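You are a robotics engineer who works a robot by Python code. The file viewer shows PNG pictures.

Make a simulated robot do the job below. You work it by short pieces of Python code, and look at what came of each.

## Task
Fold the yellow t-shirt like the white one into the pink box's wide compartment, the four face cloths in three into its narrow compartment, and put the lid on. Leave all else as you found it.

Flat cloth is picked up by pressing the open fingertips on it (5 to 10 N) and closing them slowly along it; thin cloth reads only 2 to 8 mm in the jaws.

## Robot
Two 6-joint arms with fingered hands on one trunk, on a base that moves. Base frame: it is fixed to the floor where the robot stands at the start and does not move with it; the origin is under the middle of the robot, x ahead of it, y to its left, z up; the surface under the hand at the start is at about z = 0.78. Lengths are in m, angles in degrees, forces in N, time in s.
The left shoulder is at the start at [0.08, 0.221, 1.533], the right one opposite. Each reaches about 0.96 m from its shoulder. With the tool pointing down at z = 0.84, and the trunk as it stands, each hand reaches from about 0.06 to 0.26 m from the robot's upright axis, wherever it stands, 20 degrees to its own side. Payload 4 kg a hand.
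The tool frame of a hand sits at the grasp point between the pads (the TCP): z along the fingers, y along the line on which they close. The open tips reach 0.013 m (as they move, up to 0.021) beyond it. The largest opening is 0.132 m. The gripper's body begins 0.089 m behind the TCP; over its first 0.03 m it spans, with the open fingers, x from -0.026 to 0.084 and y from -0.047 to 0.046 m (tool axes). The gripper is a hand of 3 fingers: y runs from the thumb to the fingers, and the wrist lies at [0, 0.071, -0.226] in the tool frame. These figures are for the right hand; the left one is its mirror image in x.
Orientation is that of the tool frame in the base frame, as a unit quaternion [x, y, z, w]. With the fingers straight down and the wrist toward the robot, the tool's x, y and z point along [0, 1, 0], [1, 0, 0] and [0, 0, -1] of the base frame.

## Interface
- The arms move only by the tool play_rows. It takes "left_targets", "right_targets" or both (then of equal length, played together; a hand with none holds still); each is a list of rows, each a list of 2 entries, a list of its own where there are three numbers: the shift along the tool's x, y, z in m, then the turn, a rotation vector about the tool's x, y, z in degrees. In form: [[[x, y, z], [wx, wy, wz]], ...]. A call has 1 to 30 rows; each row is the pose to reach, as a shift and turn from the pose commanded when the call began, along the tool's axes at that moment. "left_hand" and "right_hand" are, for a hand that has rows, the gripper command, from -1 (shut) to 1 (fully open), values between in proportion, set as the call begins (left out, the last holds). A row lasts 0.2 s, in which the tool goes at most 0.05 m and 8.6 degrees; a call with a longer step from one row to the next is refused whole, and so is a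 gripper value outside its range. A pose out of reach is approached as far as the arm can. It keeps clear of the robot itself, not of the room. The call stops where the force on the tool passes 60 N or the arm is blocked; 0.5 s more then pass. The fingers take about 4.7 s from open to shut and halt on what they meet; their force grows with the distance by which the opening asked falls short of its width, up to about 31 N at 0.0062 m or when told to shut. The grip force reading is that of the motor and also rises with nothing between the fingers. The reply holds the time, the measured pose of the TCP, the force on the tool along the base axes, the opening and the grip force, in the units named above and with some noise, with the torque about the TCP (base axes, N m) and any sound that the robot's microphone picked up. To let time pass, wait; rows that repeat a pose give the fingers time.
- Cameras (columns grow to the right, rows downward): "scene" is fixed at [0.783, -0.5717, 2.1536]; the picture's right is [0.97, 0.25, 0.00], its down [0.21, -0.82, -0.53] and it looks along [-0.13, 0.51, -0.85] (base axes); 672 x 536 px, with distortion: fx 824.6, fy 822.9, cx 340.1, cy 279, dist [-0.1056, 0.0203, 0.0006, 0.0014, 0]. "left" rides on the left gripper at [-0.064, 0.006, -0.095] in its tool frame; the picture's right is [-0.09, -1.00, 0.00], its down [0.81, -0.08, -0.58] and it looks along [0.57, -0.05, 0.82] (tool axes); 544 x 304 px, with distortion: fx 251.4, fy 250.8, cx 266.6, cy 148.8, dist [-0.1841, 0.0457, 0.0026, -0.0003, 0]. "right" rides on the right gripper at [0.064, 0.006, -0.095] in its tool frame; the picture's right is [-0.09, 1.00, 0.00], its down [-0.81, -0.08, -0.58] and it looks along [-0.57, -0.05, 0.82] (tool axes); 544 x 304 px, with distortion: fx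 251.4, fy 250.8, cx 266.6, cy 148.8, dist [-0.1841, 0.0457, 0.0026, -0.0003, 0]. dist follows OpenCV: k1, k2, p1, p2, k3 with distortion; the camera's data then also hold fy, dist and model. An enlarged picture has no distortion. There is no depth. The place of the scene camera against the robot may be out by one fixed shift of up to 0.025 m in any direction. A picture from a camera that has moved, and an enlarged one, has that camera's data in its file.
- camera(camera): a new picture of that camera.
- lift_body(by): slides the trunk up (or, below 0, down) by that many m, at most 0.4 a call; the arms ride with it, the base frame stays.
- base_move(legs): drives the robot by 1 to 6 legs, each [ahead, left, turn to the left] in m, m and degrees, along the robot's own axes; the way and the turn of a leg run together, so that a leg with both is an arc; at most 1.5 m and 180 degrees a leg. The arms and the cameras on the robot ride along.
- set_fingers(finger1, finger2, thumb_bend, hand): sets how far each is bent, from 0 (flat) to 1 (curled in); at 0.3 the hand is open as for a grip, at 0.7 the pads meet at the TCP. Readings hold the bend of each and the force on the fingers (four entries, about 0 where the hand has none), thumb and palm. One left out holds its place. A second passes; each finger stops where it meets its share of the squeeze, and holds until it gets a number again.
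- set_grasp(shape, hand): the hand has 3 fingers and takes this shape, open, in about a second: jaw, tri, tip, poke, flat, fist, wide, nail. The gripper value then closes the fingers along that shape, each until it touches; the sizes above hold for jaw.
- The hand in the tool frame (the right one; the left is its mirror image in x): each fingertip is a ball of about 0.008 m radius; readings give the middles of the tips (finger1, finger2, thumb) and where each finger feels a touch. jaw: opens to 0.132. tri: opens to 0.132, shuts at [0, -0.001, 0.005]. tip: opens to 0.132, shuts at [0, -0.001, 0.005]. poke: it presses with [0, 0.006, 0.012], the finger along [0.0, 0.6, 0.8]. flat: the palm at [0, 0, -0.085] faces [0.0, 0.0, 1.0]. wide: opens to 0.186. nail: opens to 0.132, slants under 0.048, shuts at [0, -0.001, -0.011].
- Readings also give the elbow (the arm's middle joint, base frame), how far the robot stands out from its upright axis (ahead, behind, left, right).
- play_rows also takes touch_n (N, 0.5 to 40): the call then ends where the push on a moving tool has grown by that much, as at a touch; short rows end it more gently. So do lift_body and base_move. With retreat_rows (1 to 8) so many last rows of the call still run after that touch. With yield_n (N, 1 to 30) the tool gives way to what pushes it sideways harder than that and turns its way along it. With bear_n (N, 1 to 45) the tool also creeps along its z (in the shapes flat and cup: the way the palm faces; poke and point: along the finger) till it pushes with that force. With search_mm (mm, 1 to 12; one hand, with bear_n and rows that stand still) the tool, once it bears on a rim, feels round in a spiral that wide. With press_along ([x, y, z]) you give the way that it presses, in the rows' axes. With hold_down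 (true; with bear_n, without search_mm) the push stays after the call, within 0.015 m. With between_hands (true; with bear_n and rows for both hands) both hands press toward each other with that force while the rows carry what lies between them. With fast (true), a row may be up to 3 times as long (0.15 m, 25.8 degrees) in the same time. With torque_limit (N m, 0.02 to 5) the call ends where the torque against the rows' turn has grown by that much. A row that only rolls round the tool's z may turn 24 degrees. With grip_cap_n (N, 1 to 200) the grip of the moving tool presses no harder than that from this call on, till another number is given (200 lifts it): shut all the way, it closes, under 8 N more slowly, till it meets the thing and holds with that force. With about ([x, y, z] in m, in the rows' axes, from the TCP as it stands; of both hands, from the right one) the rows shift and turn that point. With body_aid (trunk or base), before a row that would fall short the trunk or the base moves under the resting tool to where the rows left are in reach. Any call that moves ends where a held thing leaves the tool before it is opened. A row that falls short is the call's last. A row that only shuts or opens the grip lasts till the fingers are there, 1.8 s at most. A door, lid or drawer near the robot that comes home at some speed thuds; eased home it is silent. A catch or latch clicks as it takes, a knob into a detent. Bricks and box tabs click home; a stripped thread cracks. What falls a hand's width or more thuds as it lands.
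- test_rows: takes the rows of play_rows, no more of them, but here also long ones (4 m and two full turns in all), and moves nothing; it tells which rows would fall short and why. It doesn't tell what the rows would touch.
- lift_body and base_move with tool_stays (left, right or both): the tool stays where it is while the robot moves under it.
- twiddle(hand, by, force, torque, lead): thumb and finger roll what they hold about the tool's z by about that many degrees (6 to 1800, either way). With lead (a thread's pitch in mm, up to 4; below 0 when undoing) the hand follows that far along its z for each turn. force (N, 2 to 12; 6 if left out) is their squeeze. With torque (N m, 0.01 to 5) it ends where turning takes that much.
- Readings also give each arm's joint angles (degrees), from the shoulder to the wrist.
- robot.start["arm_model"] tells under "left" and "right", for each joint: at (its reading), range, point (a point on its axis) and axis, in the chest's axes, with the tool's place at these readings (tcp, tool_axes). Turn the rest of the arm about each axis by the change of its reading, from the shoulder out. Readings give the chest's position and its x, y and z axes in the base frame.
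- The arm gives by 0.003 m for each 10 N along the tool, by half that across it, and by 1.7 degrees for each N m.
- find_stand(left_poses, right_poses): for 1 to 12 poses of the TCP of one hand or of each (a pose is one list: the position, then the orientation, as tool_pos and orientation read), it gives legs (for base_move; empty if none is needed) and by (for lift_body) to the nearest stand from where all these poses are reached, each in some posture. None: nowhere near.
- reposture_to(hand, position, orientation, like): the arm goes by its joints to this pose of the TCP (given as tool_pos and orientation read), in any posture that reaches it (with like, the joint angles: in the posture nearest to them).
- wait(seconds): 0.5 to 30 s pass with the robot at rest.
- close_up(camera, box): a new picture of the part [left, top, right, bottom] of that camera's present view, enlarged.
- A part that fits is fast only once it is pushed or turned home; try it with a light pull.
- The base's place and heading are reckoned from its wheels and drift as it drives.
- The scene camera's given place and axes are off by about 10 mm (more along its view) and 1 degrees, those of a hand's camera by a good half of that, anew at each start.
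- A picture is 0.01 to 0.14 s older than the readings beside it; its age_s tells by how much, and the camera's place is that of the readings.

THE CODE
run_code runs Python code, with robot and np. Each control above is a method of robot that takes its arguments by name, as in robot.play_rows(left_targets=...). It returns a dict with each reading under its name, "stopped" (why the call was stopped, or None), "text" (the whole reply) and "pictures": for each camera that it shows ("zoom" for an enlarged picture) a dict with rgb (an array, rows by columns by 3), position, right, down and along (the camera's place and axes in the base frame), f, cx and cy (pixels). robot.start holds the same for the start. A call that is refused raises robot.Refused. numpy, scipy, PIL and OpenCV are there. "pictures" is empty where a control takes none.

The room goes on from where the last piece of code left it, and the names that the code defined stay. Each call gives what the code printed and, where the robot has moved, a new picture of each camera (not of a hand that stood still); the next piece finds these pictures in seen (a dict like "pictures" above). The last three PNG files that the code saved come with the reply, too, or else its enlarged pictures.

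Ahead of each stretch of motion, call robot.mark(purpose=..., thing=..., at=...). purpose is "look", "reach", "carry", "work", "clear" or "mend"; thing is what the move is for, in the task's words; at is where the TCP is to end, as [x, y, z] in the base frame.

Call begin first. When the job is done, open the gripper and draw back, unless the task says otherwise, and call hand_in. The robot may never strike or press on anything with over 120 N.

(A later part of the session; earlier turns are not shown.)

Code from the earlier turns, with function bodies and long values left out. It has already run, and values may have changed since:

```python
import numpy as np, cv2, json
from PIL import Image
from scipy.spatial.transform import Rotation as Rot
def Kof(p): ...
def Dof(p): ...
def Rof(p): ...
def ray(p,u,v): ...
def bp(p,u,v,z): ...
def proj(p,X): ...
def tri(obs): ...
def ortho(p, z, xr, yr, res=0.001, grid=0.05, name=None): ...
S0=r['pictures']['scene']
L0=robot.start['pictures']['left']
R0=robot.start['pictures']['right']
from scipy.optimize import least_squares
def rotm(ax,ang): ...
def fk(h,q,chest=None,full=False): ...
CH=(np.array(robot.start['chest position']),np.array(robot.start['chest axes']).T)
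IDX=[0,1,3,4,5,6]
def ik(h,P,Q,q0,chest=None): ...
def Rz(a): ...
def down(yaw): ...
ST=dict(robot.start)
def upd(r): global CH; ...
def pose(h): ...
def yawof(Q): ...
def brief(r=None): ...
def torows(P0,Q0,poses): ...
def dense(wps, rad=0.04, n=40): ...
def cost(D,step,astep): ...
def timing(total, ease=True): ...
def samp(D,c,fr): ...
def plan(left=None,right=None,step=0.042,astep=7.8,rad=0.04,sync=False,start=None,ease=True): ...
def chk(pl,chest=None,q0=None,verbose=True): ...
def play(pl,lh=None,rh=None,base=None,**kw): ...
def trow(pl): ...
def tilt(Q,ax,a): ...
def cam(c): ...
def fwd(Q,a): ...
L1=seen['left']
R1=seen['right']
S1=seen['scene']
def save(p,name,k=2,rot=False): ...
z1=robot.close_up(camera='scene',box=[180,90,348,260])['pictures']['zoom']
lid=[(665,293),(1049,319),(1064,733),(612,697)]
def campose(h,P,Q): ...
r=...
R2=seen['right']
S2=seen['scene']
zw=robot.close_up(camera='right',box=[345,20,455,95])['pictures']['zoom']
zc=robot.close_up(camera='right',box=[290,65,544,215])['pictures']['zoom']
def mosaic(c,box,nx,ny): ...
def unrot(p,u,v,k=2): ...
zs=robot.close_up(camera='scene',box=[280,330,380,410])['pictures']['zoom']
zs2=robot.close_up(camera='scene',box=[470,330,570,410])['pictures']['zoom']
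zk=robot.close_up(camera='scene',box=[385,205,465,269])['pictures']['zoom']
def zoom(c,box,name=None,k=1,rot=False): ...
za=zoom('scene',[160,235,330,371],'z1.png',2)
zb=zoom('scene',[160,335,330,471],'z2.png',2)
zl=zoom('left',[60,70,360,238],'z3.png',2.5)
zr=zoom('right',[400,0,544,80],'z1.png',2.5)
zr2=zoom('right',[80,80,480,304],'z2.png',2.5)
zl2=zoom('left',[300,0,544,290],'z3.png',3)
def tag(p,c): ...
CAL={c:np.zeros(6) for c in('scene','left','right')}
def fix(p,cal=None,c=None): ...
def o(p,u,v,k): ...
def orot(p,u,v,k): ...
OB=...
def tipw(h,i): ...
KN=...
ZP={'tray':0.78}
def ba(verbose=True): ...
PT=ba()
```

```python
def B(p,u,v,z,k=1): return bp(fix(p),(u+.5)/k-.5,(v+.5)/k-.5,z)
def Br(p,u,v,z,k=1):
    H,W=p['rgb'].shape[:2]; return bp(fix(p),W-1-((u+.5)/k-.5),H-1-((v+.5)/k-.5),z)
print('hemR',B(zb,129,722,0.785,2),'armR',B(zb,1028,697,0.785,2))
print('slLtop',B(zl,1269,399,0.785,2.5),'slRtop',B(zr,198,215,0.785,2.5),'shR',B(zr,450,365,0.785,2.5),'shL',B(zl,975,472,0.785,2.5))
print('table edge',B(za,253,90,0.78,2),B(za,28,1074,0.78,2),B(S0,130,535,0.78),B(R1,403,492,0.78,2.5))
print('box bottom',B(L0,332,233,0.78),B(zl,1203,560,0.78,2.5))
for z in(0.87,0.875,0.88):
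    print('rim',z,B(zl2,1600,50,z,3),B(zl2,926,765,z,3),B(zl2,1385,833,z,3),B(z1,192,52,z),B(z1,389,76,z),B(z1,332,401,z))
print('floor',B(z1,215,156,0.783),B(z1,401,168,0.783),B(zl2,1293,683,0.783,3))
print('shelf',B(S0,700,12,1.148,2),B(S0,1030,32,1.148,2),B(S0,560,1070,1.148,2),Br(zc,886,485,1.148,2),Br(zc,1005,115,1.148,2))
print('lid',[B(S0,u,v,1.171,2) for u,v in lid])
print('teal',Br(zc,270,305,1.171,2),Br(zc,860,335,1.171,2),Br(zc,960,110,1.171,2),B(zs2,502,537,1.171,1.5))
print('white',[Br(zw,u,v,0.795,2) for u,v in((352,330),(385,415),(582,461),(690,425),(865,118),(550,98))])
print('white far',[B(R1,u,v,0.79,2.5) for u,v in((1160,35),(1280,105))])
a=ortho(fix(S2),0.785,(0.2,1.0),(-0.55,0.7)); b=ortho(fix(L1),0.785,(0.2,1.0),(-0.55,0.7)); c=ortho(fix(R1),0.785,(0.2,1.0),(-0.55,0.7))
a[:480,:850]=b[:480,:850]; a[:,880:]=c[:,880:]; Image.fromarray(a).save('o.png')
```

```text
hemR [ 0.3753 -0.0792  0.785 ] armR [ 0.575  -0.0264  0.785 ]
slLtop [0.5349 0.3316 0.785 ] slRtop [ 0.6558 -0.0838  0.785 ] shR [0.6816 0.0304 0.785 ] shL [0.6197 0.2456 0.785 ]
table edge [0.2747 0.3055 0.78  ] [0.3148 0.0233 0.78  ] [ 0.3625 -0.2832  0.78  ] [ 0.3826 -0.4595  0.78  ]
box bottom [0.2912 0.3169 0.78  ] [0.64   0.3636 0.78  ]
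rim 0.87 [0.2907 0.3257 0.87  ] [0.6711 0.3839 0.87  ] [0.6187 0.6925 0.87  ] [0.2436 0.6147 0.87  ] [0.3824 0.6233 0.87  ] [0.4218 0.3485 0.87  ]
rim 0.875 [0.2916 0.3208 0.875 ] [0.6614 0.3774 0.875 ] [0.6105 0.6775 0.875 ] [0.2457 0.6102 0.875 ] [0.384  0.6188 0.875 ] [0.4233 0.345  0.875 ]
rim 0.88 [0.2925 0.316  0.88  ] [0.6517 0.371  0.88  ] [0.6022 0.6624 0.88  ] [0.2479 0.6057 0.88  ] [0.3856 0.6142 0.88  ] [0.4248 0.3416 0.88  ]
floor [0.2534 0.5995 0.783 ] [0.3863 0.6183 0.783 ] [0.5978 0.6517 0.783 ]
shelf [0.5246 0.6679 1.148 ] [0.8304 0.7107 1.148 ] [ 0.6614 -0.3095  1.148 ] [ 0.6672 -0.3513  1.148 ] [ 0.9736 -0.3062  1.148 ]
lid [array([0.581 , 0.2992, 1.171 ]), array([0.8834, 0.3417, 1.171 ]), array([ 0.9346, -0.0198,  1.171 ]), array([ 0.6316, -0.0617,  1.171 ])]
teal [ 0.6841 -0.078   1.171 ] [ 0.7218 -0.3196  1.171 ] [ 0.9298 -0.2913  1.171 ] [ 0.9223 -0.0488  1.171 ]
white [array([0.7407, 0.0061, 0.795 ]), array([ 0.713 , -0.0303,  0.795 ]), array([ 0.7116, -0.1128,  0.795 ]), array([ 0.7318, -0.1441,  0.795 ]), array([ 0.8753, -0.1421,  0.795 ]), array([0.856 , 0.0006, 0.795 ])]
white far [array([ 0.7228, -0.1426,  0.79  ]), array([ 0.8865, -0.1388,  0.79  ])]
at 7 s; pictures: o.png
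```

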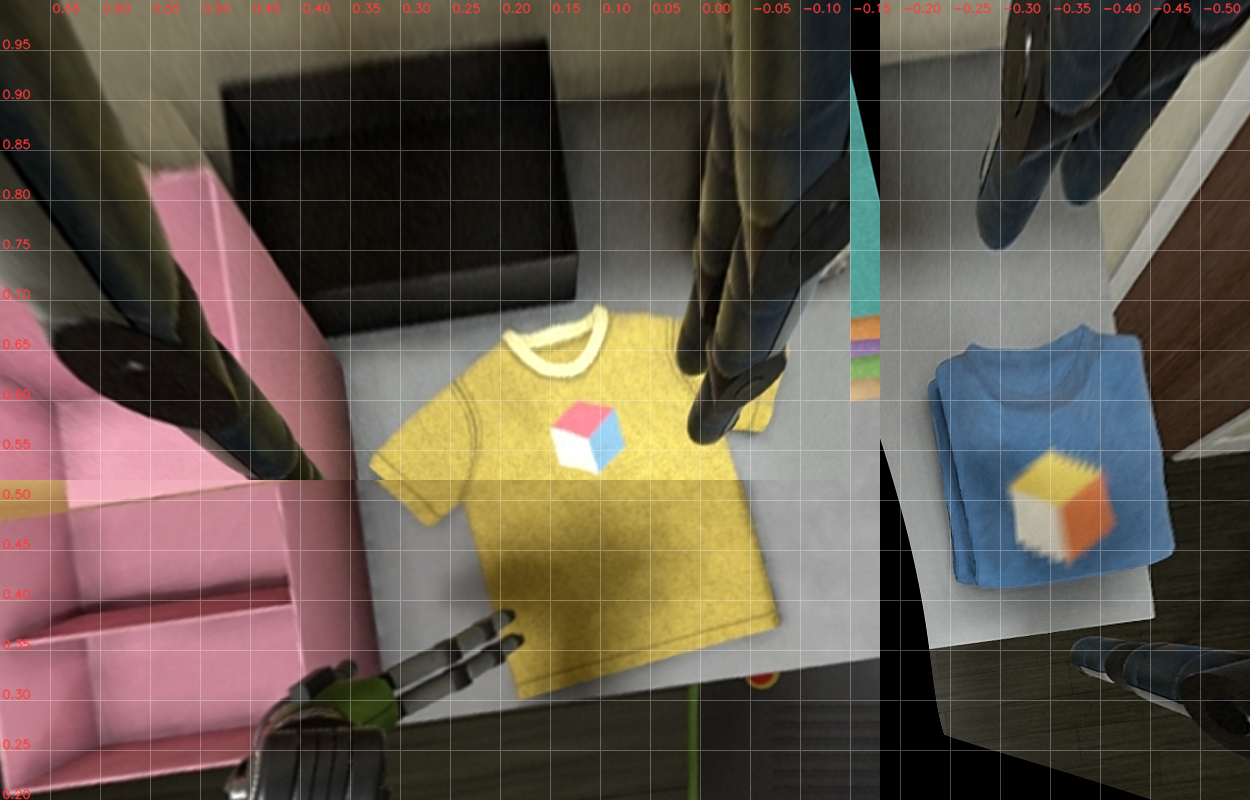

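```python
TH=8.0; OFF=np.zeros(3)
def T(u,v,z): return Rz(TH)@np.array([u,v,z])+OFF
def UV(P): return Rz(-TH)@(np.array(P,float)-OFF)
def D(yaw,tu=0,tv=0):
    # yaw in table frame; tu: fingers lean toward +u, tv: fingers lean toward +v (degrees)
    return Rz(TH)@Rot.from_rotvec(np.radians([tv,-tu,0])).as_matrix()@down(yaw)
BOX={'shelf':([0.612,-0.445,1.128],[0.92,0.59,1.15]),'lid':([0.617,-0.15,1.15],[0.92,0.216,1.172]),'stack':([0.625,-0.42,1.15],[0.91,-0.165,1.172]),
 'table':([0.315,-0.51,0.74],[0.92,0.6,0.772]),'wall':([0.92,-2,0],[1.2,2,2.5]),
 'bR':([0.333,0.273,0.78],[0.684,0.277,0.88]),'bL':([0.333,0.561,0.78],[0.684,0.565,0.88]),'bN':([0.333,0.273,0.78],[0.337,0.565,0.88]),'bF':([0.68,0.273,0.78],[0.684,0.565,0.88]),'bD':([0.466,0.273,0.78],[0.47,0.565,0.873]),
 'tray':([0.714,0.028,0.78],[0.88,0.3,0.82]),'blue':([0.36,-0.5,0.78],[0.61,-0.29,0.83]),'white':([0.69,-0.26,0.78],[0.88,-0.095,0.8])}
def spheres(h,q,chest=None,w=0.05):
    P,Q,pts=fk(h,q,chest,True); s=1 if h=='right' else -1; S=[]
    def seg(a,b,r0,r1,n,nm):
        for t in np.linspace(0,1,n): S.append((a+(b-a)*t,r0+(r1-r0)*t,nm))
    seg(pts[1],pts[3],0.06,0.06,7,'upper'); seg(pts[4],pts[5],0.05,0.042,7,'fore'); S.append((pts[5],0.055,'wrist'))
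    seg(pts[6],P+Q@[0,0,-0.125],0.04,0.042,3,'hand'); S.append((P+Q@[0.066*s,0.006,-0.105],0.02,'cam'))
    yt=w/2+0.008; yk=0.046+0.25*w*(w/0.132)+0.008*(w>0.03)
    for x,sg in((0.012,1),(-0.012,1),(0,-1)):
        seg(P+Q@[x,sg*0.035,-0.09],P+Q@[x,sg*(yk-0.008),-0.04],0.012,0.012,3,'fing'); seg(P+Q@[x,sg*(yk-0.008),-0.04],P+Q@[x,sg*yt,0.005],0.011,0.008,3,'tip')
    return S
def clear(qs,chest=None,w=0.05,skip=()):
    S={h:spheres(h,q,chest,w) for h,q in qs.items()}; out={}
    for h in S:
        C=np.array([UV(s[0]) for s in S[h]]); Rr=np.array([s[1] for s in S[h]])
        for n,(lo,hi) in BOX.items():
            if n in skip: continue
            d=np.linalg.norm(np.maximum(np.maximum(lo-C,C-hi),0),axis=1)-Rr
            if n=='table': d=np.where([s[2]=='tip' for s in S[h]],9,d)
            i=d.argmin(); out[h[0]+':'+n]=(d[i],S[h][i][2])
    if len(S)==2:
        A=np.array([s[0] for s in S['left']]);Bq=np.array([s[0] for s in S['right']])
        d=np.linalg.norm(A[:,None]-Bq[None],axis=2)-np.array([s[1] for s in S['left']])[:,None]-np.array([s[1] for s in S['right']])[None]
        i,j=np.unravel_index(d.argmin(),d.shape); out['arms']=(d[i,j],S['left'][i][2]+'-'+S['right'][j][2])
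    return out
def chk(pl,chest=None,q0=None,w=0.05,lim=0.04,skip=(),verbose=True):
    q={h:np.array((q0 or {}).get(h,ST[h+'_joint angles']),float) for h in('left','right')}
    n=len(next(iter(pl.values()))); log={h:[] for h in pl}; err={h:(0,0) for h in pl}; cl={}
    for i in range(n):
        for h in pl:
            q[h],e=ik(h,*pl[h][i],q[h],chest); log[h].append(q[h])
            if e>err[h][0]: err[h]=(e,i)
        for k,(d,nm) in clear(q,chest,w,skip).items():
            if d<cl.get(k,(lim,))[0]: cl[k]=(round(d,3),nm,i)
    if verbose:
        for h in pl:
            qs=np.array(log[h]); print(h,'rows',n,'err %.4f@%d'%err[h],'dq %.0f'%(np.abs(np.diff(qs,axis=0)).max() if n>1 else 0),'end',qs[-1][IDX].round(0),'min',qs.min(0)[IDX].round(0),'max',qs.max(0)[IDX].round(0))
        print('  close:',{k:(float(v[0]),)+v[1:] for k,v in cl.items()})
    return q
def chest_dz(dz,du=0,dv=0): return (CH[0]+Rz(TH)@[du,dv,dz],CH[1])
def jpath(h,qs,chest=None,n=30):
    out=[]
    for a,b in zip(qs[:-1],qs[1:]):
        for t in np.linspace(0,1,n,endpoint=False): out.append(fk(h,np.array(a)*(1-t)+np.array(b)*t,chest))
    out.append(fk(h,qs[-1],chest)); return out
for n in('hemL','armL','slL','slR','cL','cR','pc'): print(n,UV(PT[n]))
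print('hemR',UV([0.3753,-0.0792,0.785]))
QL=[0,0,0,80,35,-50,130]; QR=[0,0,0,80,-35,-50,130]
for yl,yr in((157,-143),(165,-150),(175,-160)):
  for (u,z,dz,tu) in((0.35,0.79,0,0),(0.29,1.12,0,0),(0.64,0.8,-0.17,-25)):
    ch=chest_dz(dz)
    ql,el=ik('left',T(u,0.11,z),D(yl,tu),QL,ch); qr,er=ik('right',T(u,-0.11,z),D(yr,tu),QR,ch)
    print(yl,yr,u,z,ql[IDX].round(0),round(el,4),qr[IDX].round(0),round(er,4),{k:(round(float(v[0]),3),v[1]) for k,v in clear({'left':ql,'right':qr},ch).items() if v[0]<0.05 and 'table' not in k})
```

```text
hemL [0.3238 0.137  0.7851]
armL [0.528  0.167  0.7833]
slL [0.5075 0.1984 0.7866]
slR [ 0.5553 -0.1408  0.7842]
cL [0.6946 0.1019 0.7795]
cR [0.7053 0.0056 0.7838]
pc [0.5701 0.035  0.787 ]
hemR [ 0.3606 -0.1307  0.785 ]
157 -143 0.35 0.79 [-12. -24.  93.   6. -29. 172.] 0.0054 [-26. -14.  86.  22. -35. 147.] 0.0 {}
157 -143 0.29 1.12 [ -8. -31. 147.   9. -78. 172.] 0.0565 [-31. -20. 147.   9. -88. 169.] 0.0034 {}
157 -143 0.64 0.8 [  1.  31.  60.  13. -77. 166.] 0.0 [-15.  57.  12.  25. -59. 144.] 0.0009 {'l:shelf': (0.041, 'wrist'), 'l:tray': (0.003, 'fing'), 'r:shelf': (0.022, 'fore'), 'r:lid': (0.045, 'fore'), 'r:stack': (0.047, 'fore'), 'r:white': (0.007, 'tip')}
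165 -150 0.35 0.79 [ -7. -24.  92.   9. -28. 172.] 0.027 [-28. -15.  86.  12. -32. 161.] 0.0 {}
165 -150 0.29 1.12 [ -2. -33. 147.  10. -75. 172.] 0.0713 [-29. -20. 147.   7. -87. 172.] 0.0144 {}
165 -150 0.64 0.8 [  1.  31.  60.   9. -76. 172.] 0.0102 [-16.  52.  22.  19. -62. 155.] 0.0 {'l:shelf': (0.041, 'wrist'), 'l:tray': (-0.0, 'fing'), 'r:shelf': (0.032, 'fore'), 'r:white': (0.002, 'tip')}
175 -160 0.35 0.79 [ -1. -25.  92.  12. -26. 172.] 0.0536 [-26. -15.  86.   7. -31. 172.] 0.0165 {'l:bR': (0.034, 'cam'), 'l:bN': (0.038, 'cam')}
175 -160 0.29 1.12 [  6. -38. 147.  13. -70. 172.] 0.0924 [-23. -22. 147.   9. -84. 172.] 0.0476 {}
175 -160 0.64 0.8 [  2.  32.  58.   8. -75. 172.] 0.0564 [-17.  49.  27.  12. -62. 167.] 0.0 {'l:shelf': (0.046, 'wrist'), 'l:tray': (-0.007, 'fing'), 'r:shelf': (0.034, 'fore'), 'r:white': (-0.003, 'tip')}
at 7 s; pictures: none, as the robot has not moved
```

```python
def gv(w): return float(np.clip(2*w/0.132-1,-1,1))
def planD(Ds,step=0.042,astep=7.8,ease=True,sync=False):
    C={h:cost(Ds[h],step,astep) for h in Ds}
    if sync:
        c=np.max([C[h] for h in Ds],0); C={h:c for h in Ds}
    fr=timing(max(C[h].sum() for h in Ds),ease)
    return {h:samp(Ds[h],C[h],fr) for h in Ds}
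def ok(pl):
    t=robot.test_rows(**{h+'_targets':torows(*pose(h),pl[h][:30]) for h in pl})['text']
    good=t.startswith('every row')
    if not good: print(t)
    return good
g=(T(0.46,-0.22,0.95),D(85,10))
pl=plan(right=[(T(0.44,-0.42,1.2),D(92,26)),g],rad=0.1)
chk(pl,w=0.13); print(ok(pl))
```

```text
right rows 14 err 0.0000@11 dq 7 end [ -20.    1.   98.  -41. -100.  -76.] min [ -20.   -3.   98.  -42. -112. -140.] max [ 21.  35. 134. -27. -97. -76.]
  close: {}
True
at 7 s; pictures: scene
```

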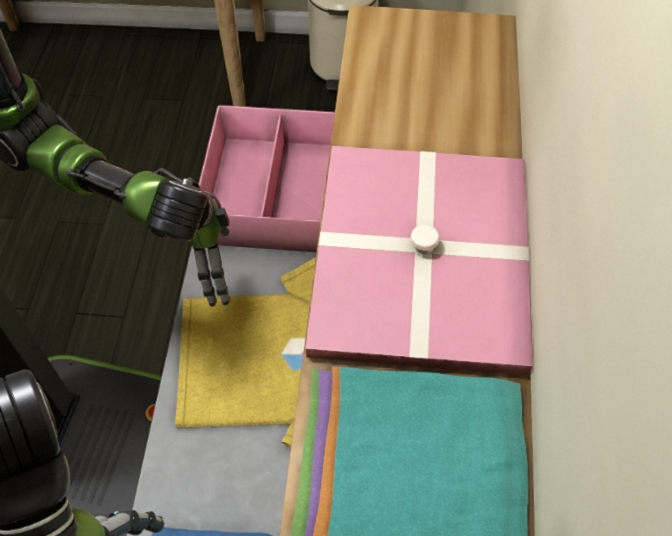

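```python
robot.mark(purpose='reach',thing='yellow t-shirt',at=g[0].tolist())
r=play(pl); brief(r)
R3=tag(cam('right'),'right')
uv=proj(fix(R3),[[0.8,-0.07,0.79]])[0]; print(uv)
zw2=zoom('right',[uv[0]-75,uv[1]-45,uv[0]+75,uv[1]+40],'z1.png',2.5,rot=True)
ortho(fix(zw2),0.795,(0.65,0.98),(-0.25,0.1),res=0.0004,name='o.png')
```

```text
t 10.4 stopped None
  left [0.4073, 0.1696, 0.958] yaw -75.8 z [ 0.15 -0.03 -0.99] F [-0.3, 0.1, 0.0] w 0.1319 gf 0.0 q [-20.4, -7.9, 0.0, 109.1, -37.0, -113.4, -63.7]
  right [0.4851, -0.1531, 0.9503] yaw 92.8 z [ 0.16  0.02 -0.99] F [0.2, 0.0, 0.5] w 0.1319 gf 0.0 q [-20.2, 0.7, 0.0, 98.3, -40.8, -100.6, -76.2]
[318.8198 210.7616]
at 10 s; pictures: scene, right, z1.png, o.png
```

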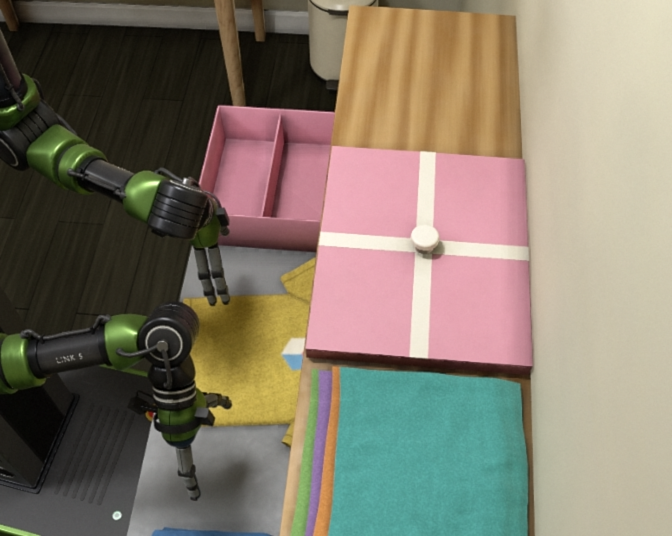

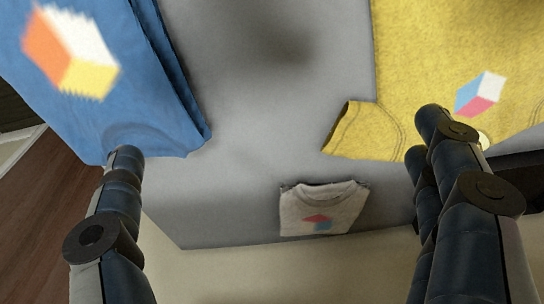

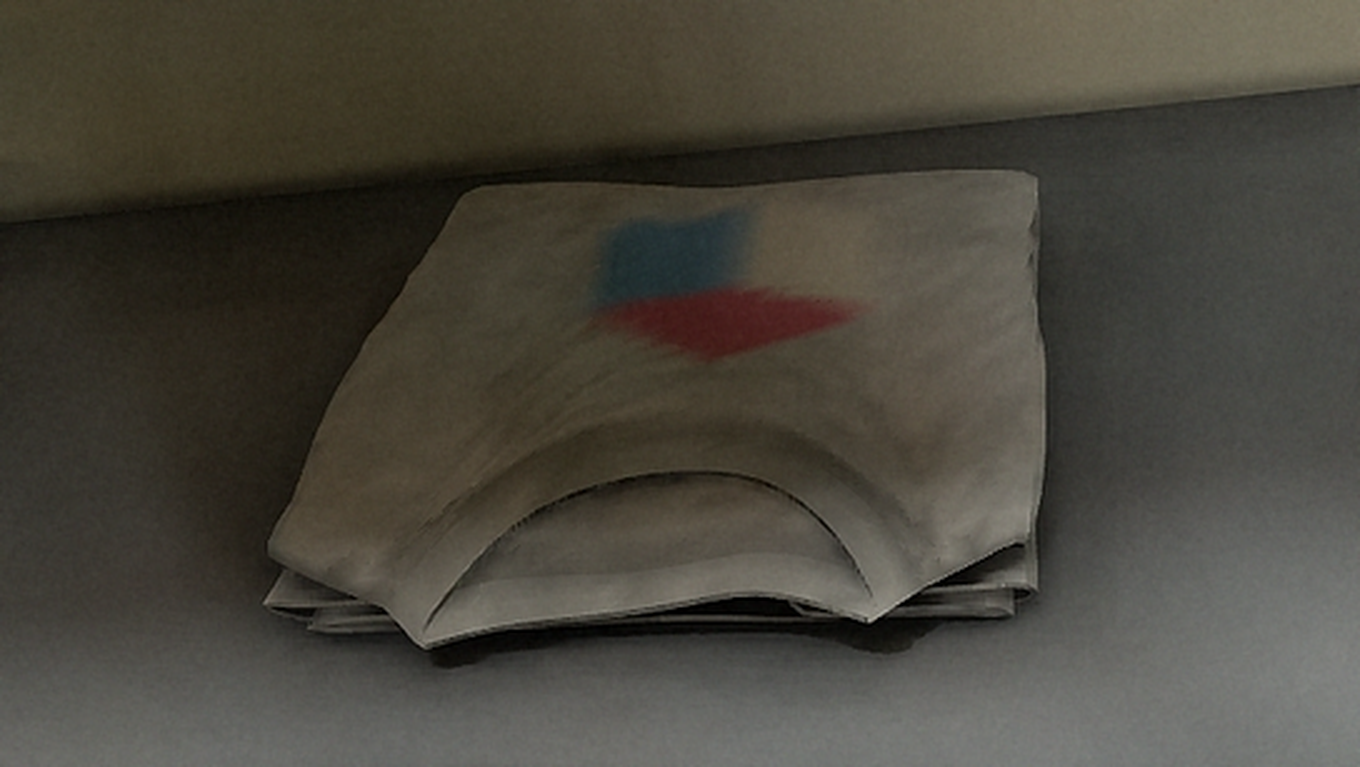

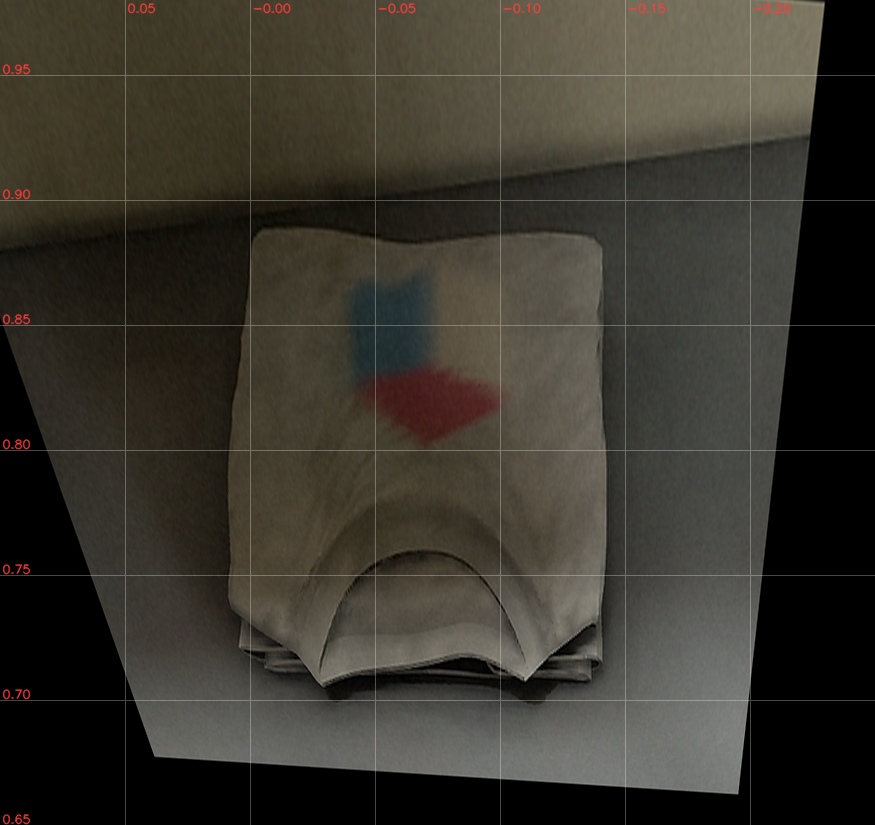

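```python
def dirv(a): return np.array([np.cos(np.radians(a)),np.sin(np.radians(a))])
cL=np.array([0.3238,0.137]); cR=np.array([0.3606,-0.1307])
pL=cL+0.046*dirv(-37.3); pR=cR+0.046*dirv(52.7); print(pL,pR)
gL=(T(*pL,0.825),D(140)); gR=(T(*pR,0.825),D(-132))
qL,e1=ik('left',*gL,QL); qR,e2=ik('right',*gR,QR); print(qL,e1,qR,e2)
mL,e1=ik('left',T(0.40,0.15,0.93),D(20,28),[0,0,0,90,0,-90,0]); mR,e2=ik('right',T(0.43,-0.19,0.92),D(-20,28),[0,0,0,90,0,-90,0]); print(mL,e1,mR,e2)
aL,_=ik('left',T(*pL,0.86),D(120),QL); aR,_=ik('right',T(*pR,0.86),D(-112),QR)
Ds={'left':jpath('left',[ST['left_joint angles'],mL,aL,qL]),'right':jpath('right',[ST['right_joint angles'],mR,aR,qR])}
Ds['left'][-1]=gL; Ds['right'][-1]=gR
pl=planD(Ds,astep=8.3)
q=chk(pl,w=0.1); print(ok(pl))
for h in pl: print(h,np.array([UV(p) for p,_ in pl[h][::3]]).round(2).tolist())
```

```text
[0.3604 0.1091] [ 0.3885 -0.0941]
[ -7.1158 -23.902    0.      99.0331  24.6089 -40.5239 141.2394] 9.825350508444438e-14 [-23.8383  -9.2394   0.      87.5365  28.1276 -46.5161 134.0747] 3.734786603728791e-14
[   0.1534  -20.9691    0.      115.7696   14.3447 -102.8231   26.7809] 3.005462484215625e-08 [ -10.6631   -7.1975    0.      102.4969   13.6044 -104.5559   21.7432] 1.6004295992833093e-09
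left rows 30 err 0.0000@15 dq 9 end [ -7. -24.  99.  25. -41. 141.] min [ -20.  -24.   99.  -35. -113.  -60.] max [  0.  -8. 116.  34. -41. 141.]
right rows 30 err 0.0000@20 dq 8 end [-24.  -9.  88.  28. -47. 134.] min [ -24.   -9.   88.  -39. -104.  -73.] max [-11.   0. 102.  35. -47. 134.]
  close: {}
left hand would fall short: row 24, 25, 26, 27, 28, 29, 30 (row 24: joint 6 at its end (1 is at the shoulder); short by 0.001 m and 63.0 degrees; another posture of the arm reaches the last pose; with body_aid the robot looks for a place from which the rows are in reach)
right hand would fall short: row 25, 26, 27, 28, 29, 30 (row 25: joint 6 at its end (1 is at the shoulder); short by 0.001 m and 64.0 degrees; another posture of the arm reaches the last pose; with body_aid the robot looks for a place from which the rows are in reach)
left fingertips at the last pose, as now bent (base frame): [[0.285, 0.208, 0.82], [0.272, 0.188, 0.82], [0.404, 0.119, 0.821]]
right fingertips at the last pose, as now bent (base frame): [[0.367, -0.108, 0.819], [0.347, -0.095, 0.819], [0.44, 0.022, 0.821]]
False
left [[0.43, 0.11, 0.96], [0.43, 0.11, 0.95], [0.43, 0.12, 0.94], [0.42, 0.13, 0.94], [0.41, 0.15, 0.93], [0.4, 0.15, 0.92], [0.4, 0.16, 0.9], [0.38, 0.15, 0.88], [0.37, 0.12, 0.87], [0.36, 0.11, 0.84]]
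right [[0.46, -0.21, 0.95], [0.47, -0.2, 0.94], [0.47, -0.19, 0.93], [0.46, -0.19, 0.93], [0.44, -0.19, 0.92], [0.44, -0.19, 0.91], [0.43, -0.17, 0.9], [0.42, -0.15, 0.88], [0.4, -0.12, 0.86], [0.39, -0.1, 0.84]]
at 10 s; pictures: scene
```

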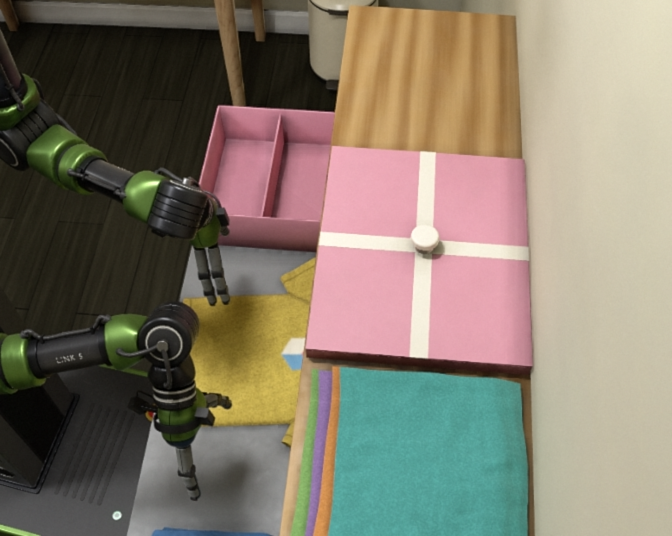

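```python
def torows(P0,Q0,poses):
    out=[]; prev=np.zeros(3)
    for P,Q in poses:
        rv=Rot.from_matrix(Q0.T@Q).as_rotvec(); n=np.linalg.norm(rv)
        if n>1e-6:
            alt=rv*(n-2*np.pi)/n
            if np.linalg.norm(alt-prev)<np.linalg.norm(rv-prev): rv=alt
        prev=rv; out.append([(Q0.T@(np.array(P)-P0)).round(5).tolist(),np.degrees(rv).round(3).tolist()])
    return out
if ok(pl):
    robot.mark(purpose='reach',thing='yellow t-shirt',at=gL[0].tolist())
    r=play(pl,lh=gv(0.04),rh=gv(0.04)); brief(r)
    print(r['left_fingertips'],r['right_fingertips'],r['left_bend'])
```

```text
t 16.9 stopped None
  left [0.3413, 0.1584, 0.8248] yaw 147.7 z [ 0.  0. -1.] F [-0.2, 0.0, 0.0] w 0.0396 gf 0.1 q [-7.2, -24.1, 0.0, 99.2, 24.7, -40.5, 140.9]
  right [0.3984, -0.0395, 0.8242] yaw -123.7 z [ 0. -0. -1.] F [0.2, -0.6, -0.1] w 0.0401 gf 0.0 q [-23.9, -9.4, 0.0, 87.6, 28.2, -46.4, 133.6]
[[-0.0124, 0.0282, 0.0053], [0.0114, 0.0283, 0.0053], [-0.0002, -0.0286, 0.0037]] [[0.0115, 0.0278, 0.0044], [-0.0118, 0.0282, 0.0052], [0.0006, -0.0282, 0.0044]] [0.58, 0.58, 0.58]
at 17 s; pictures: scene, right, left
```

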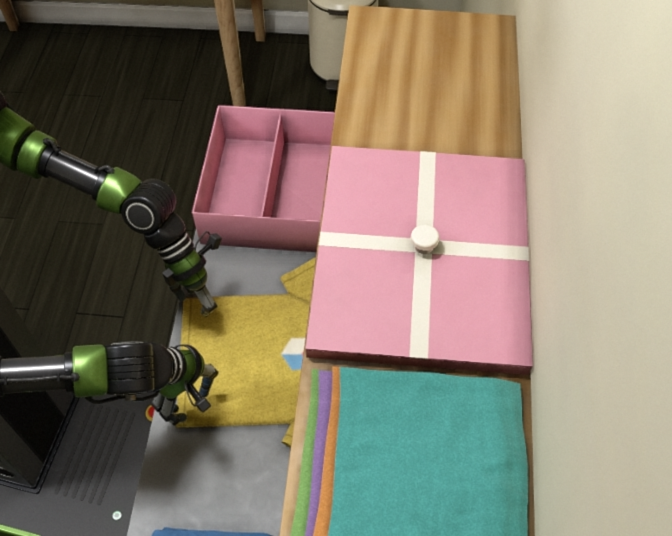

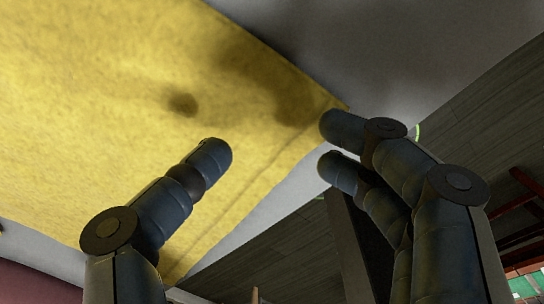

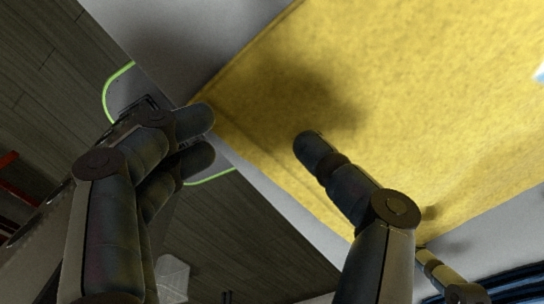

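```python
def landing(h,z,name,k=2.5,p=None,shift=(0,0,0)):
    p=p or tag(cam(h),h); q=fix(p); im=np.array(Image.fromarray(p['rgb']).resize((int(p['rgb'].shape[1]*k),int(p['rgb'].shape[0]*k)),Image.LANCZOS))
    for i in range(3):
        X=tipw(h,i)+np.array(shift); X[2]=z
        c=np.array([X+0.008*np.array([np.cos(a),np.sin(a),0]) for a in np.linspace(0,6.283,24)])
        cv2.polylines(im,[((proj(q,c)+.5)*k).astype(np.int32)],True,(255,0,0),1,cv2.LINE_AA)
    Image.fromarray(im).save(name); return p
landing('left',0.785,'l.png'); landing('right',0.785,'r.png')
zbox=zoom('scene',[180,95,345,257],'z1.png',2)
```

```text
at 17 s; pictures: l.png, r.png, z1.png
```

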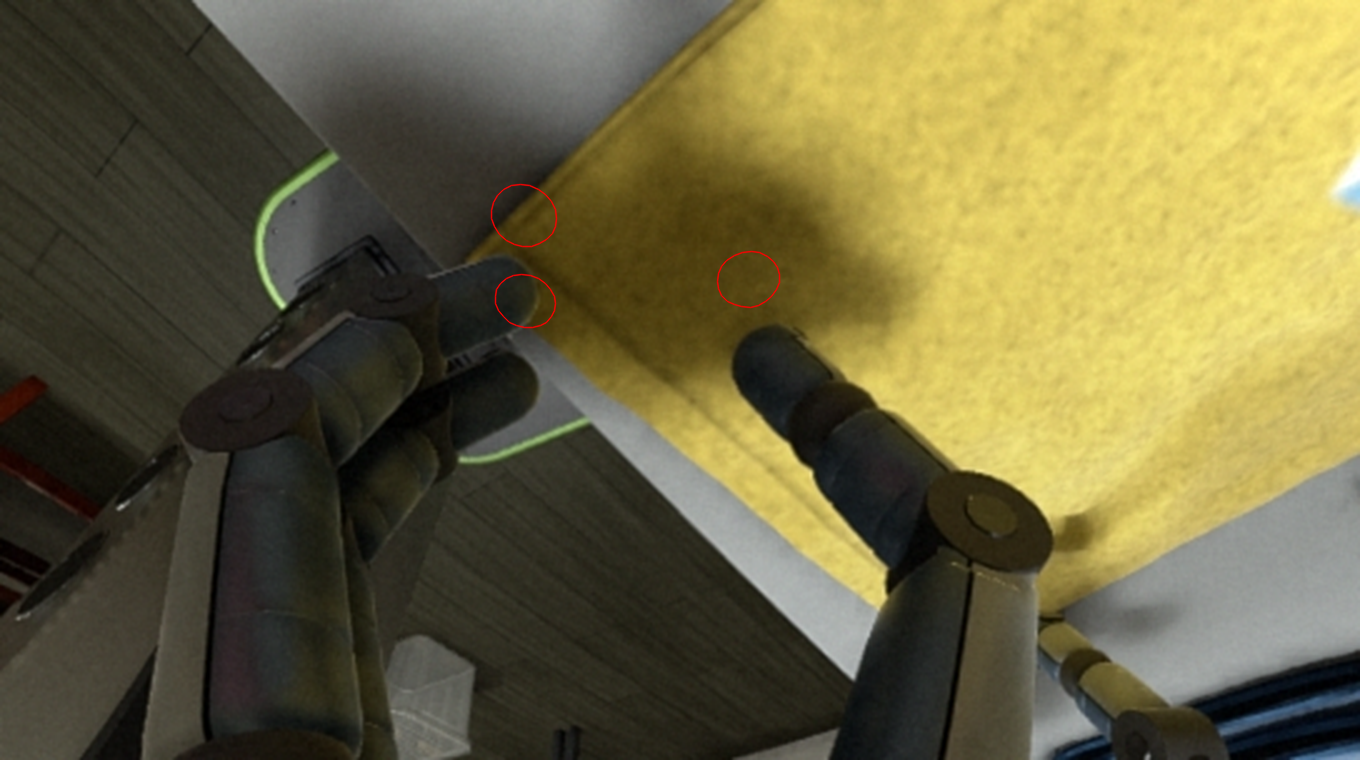

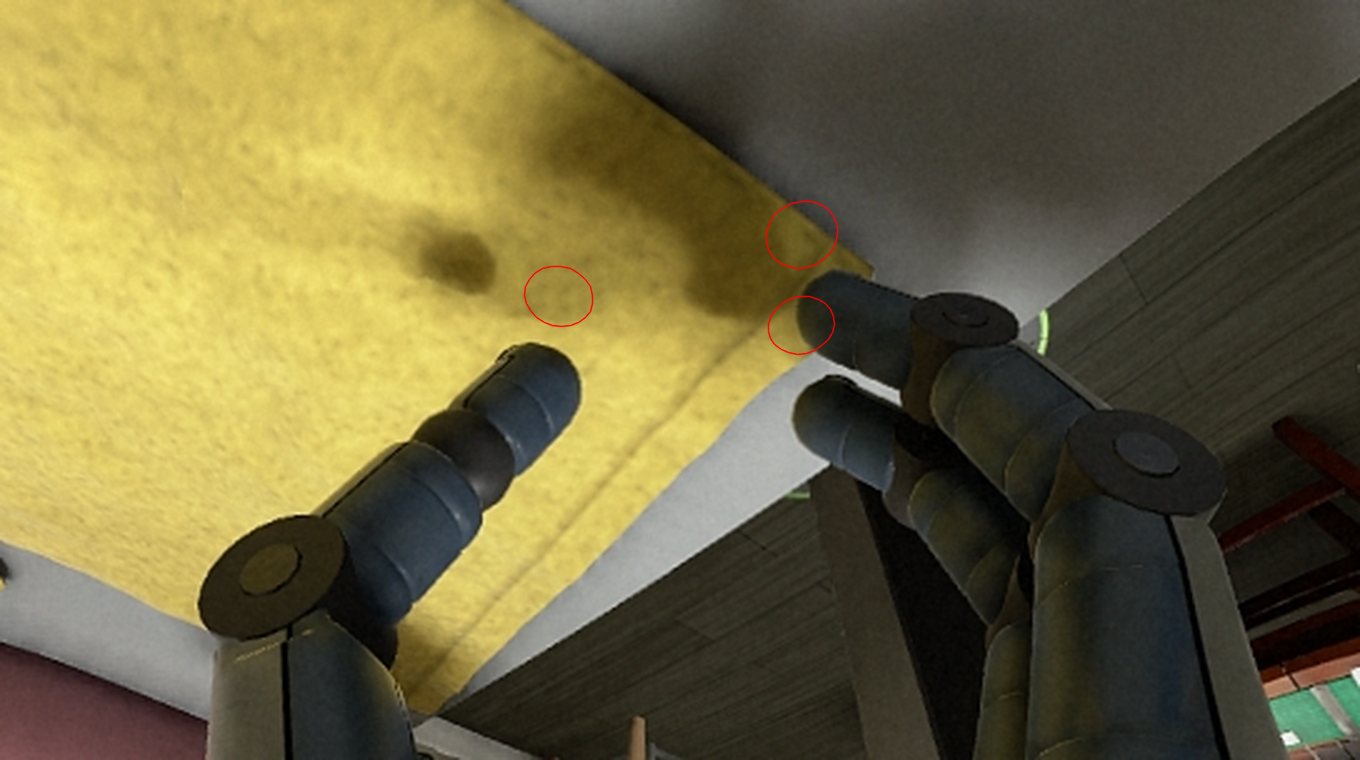

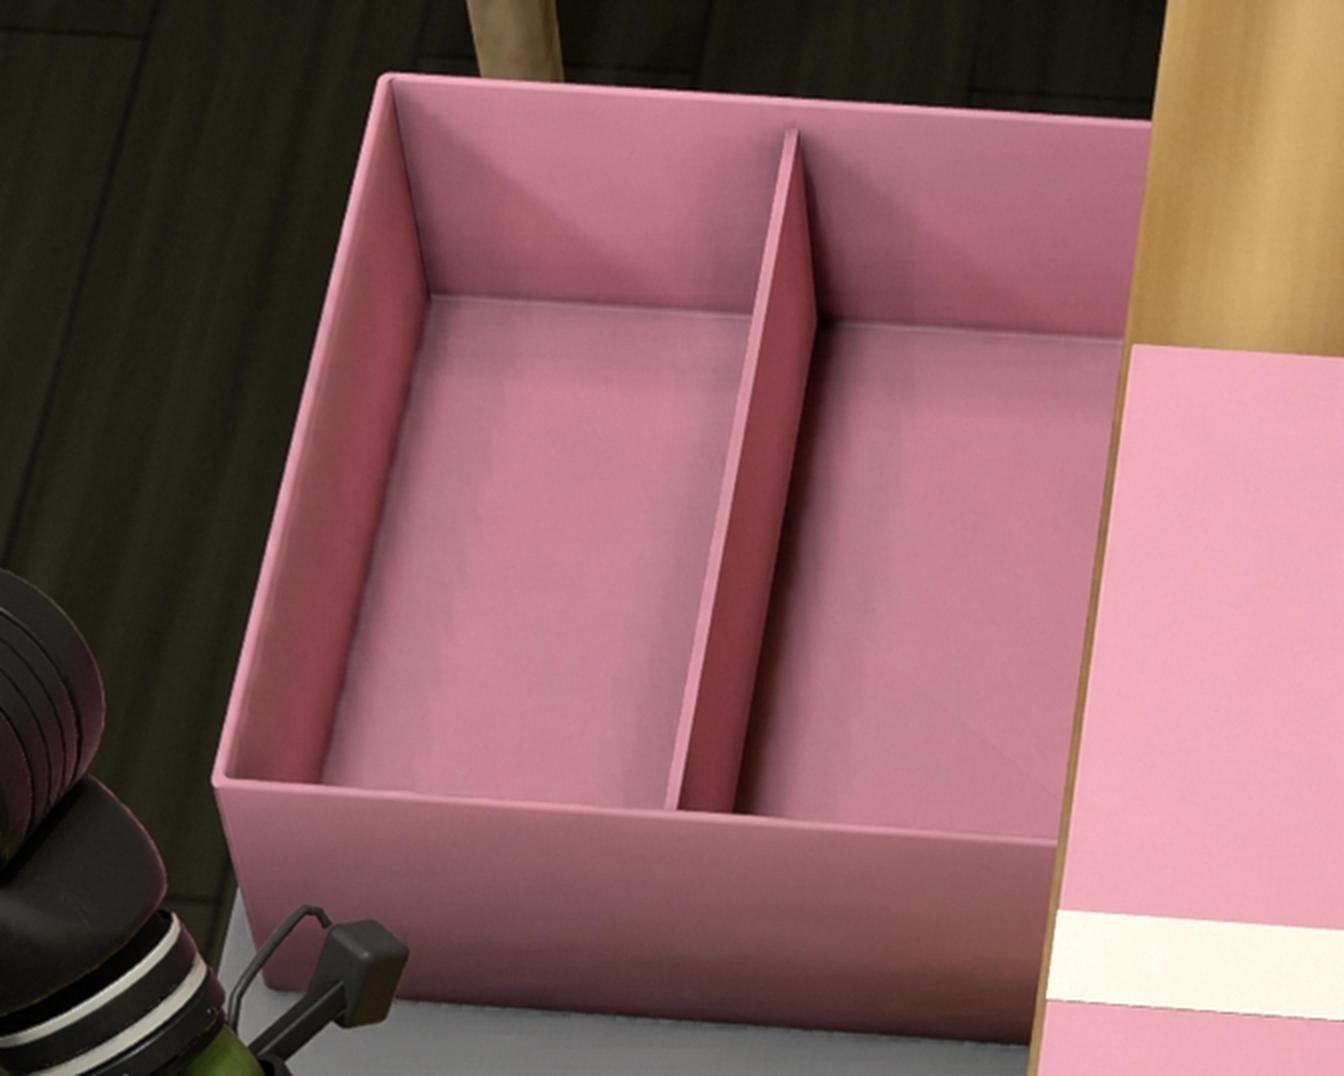

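```python
Z=[[0,0,0],[0,0,0]]
def still(hs,n,**kw):
    return upd(robot.play_rows(**{h+'_targets':[Z]*n for h in hs},**kw))
def fing(hs=('left','right')):
    for h in hs: print('  ',h,'tips',ST[h+'_fingertips'],'ff',ST[h+'_finger forces'])
robot.mark(purpose='reach',thing='yellow t-shirt',at=T(*pL,0.795).round(3).tolist())
pl=plan(left=[(T(*(pL+[0,-0.002]),0.804),D(140))],right=[(T(*pR,0.804),D(-132))],step=0.012)
r=play(pl)
r=still(['left','right'],5,bear_n=7); brief(r); fing()
r=still(['left','right'],9,bear_n=7,left_hand=-1,right_hand=-1); brief(r); fing()
print(r['text'][-700:])
```

```text
t 20.1 stopped None
  left [0.3416, 0.1563, 0.7956] yaw 148.2 z [ 0.  0. -1.] F [-0.7, 0.8, 8.8] w 0.0401 gf 0.1 q [-7.9, -22.2, 0.0, 92.5, 26.3, -35.7, 139.3]
  right [0.3982, -0.0382, 0.7959] yaw -124.2 z [ 0.    0.01 -1.  ] F [-0.3, -0.2, 9.0] w 0.0401 gf 0.1 q [-23.8, -7.6, 0.0, 80.7, 31.1, -41.7, 130.4]
   left tips [[-0.0124, 0.0282, 0.0053], [0.0114, 0.0283, 0.0053], [-0.0002, -0.0286, 0.0037]] ff [0.0, 0.0, 0.1, 0.1, 0.1, 0.1]
   right tips [[0.0115, 0.0278, 0.0044], [-0.0118, 0.0282, 0.0052], [0.0006, -0.0282, 0.0044]] ff [0.0, 0.0, 0.0, 0.0, 0.1, 0.1]
t 24.6 stopped None
  left [0.3422, 0.1559, 0.7939] yaw 148.2 z [ 0.01  0.   -1.  ] F [0.0, -2.5, 6.0] w 0.002 gf 30.9 q [-7.9, -22.1, 0.0, 92.1, 26.8, -35.2, 138.8]
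  right [0.3985, -0.0383, 0.7949] yaw -124.2 z [ 0.    0.01 -1.  ] F [-0.8, 1.7, 6.3] w 0.002 gf 30.9 q [-23.7, -7.6, 0.0, 80.6, 31.4, -41.5, 130.0]
   left tips [[-0.0119, -0.0023, 0.0043], [0.012, -0.0015, 0.003], [0.0003, -0.0135, 0.0018]] ff [0.0, 0.0, 0.0, 0.1, 0.1, 0.0]
   right tips [[0.0121, -0.0005, 0.0049], [-0.0115, 0.0, 0.004], [0.0002, -0.0118, 0.0025]] ff [0.0, 0.0, 0.0, 0.1, 0.0, 0.0]
ipper_width: 0.002
right_finger_force: 30.9
right_shape: jaw
right_bend: [0.73, 0.73, 0.66]
right_finger forces: [0.0, 0.0, 0.0, 0.1, 0.0, 0.0]
right_fingertips: [[0.0121, -0.0005, 0.0049], [-0.0115, 0.0, 0.004], [0.0002, -0.0118, 0.0025]]
right_joint angles: [-23.7, -7.6, 0.0, 80.6, 31.4, -41.5, 130.0]
right_elbow: [0.069, -0.226, 1.157]
left joints allow a turn about the tool's z of: [330.0, -10.0]
right joints allow a turn about the tool's z of: [20.0, -330.0]
trunk travel left (down, up): [-0.786, 0.054]
robot x, y, heading: [-0.0, 0.0014, 0.1]
stands out: [0.47, 0.29, 0.3, 0.32]
chest position: [0.0, -0.0001, 1.5333]
chest axes: [[1.0, 0.0, 0.0], [0.0, 1.0, 0.0001], [0.0, -0.0001, 1.0]]
at 25 s; pictures: scene, right, left
```

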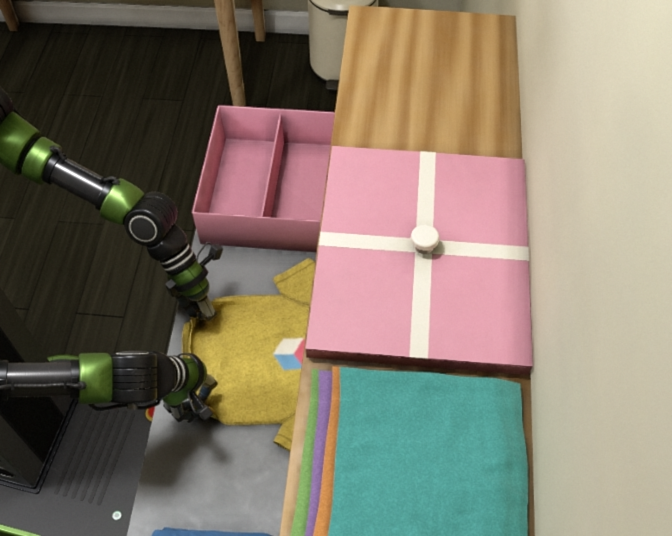

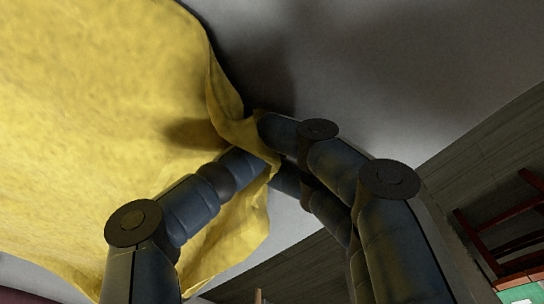

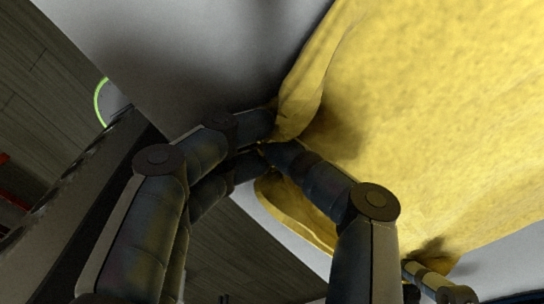

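```python
zoom('left',[190,70,390,230],'l.png',2); zoom('right',[170,70,370,230],'r.png',2); zoom('scene',[160,245,330,455],'z1.png',2);
```

```text
at 25 s; pictures: l.png, r.png, z1.png
```

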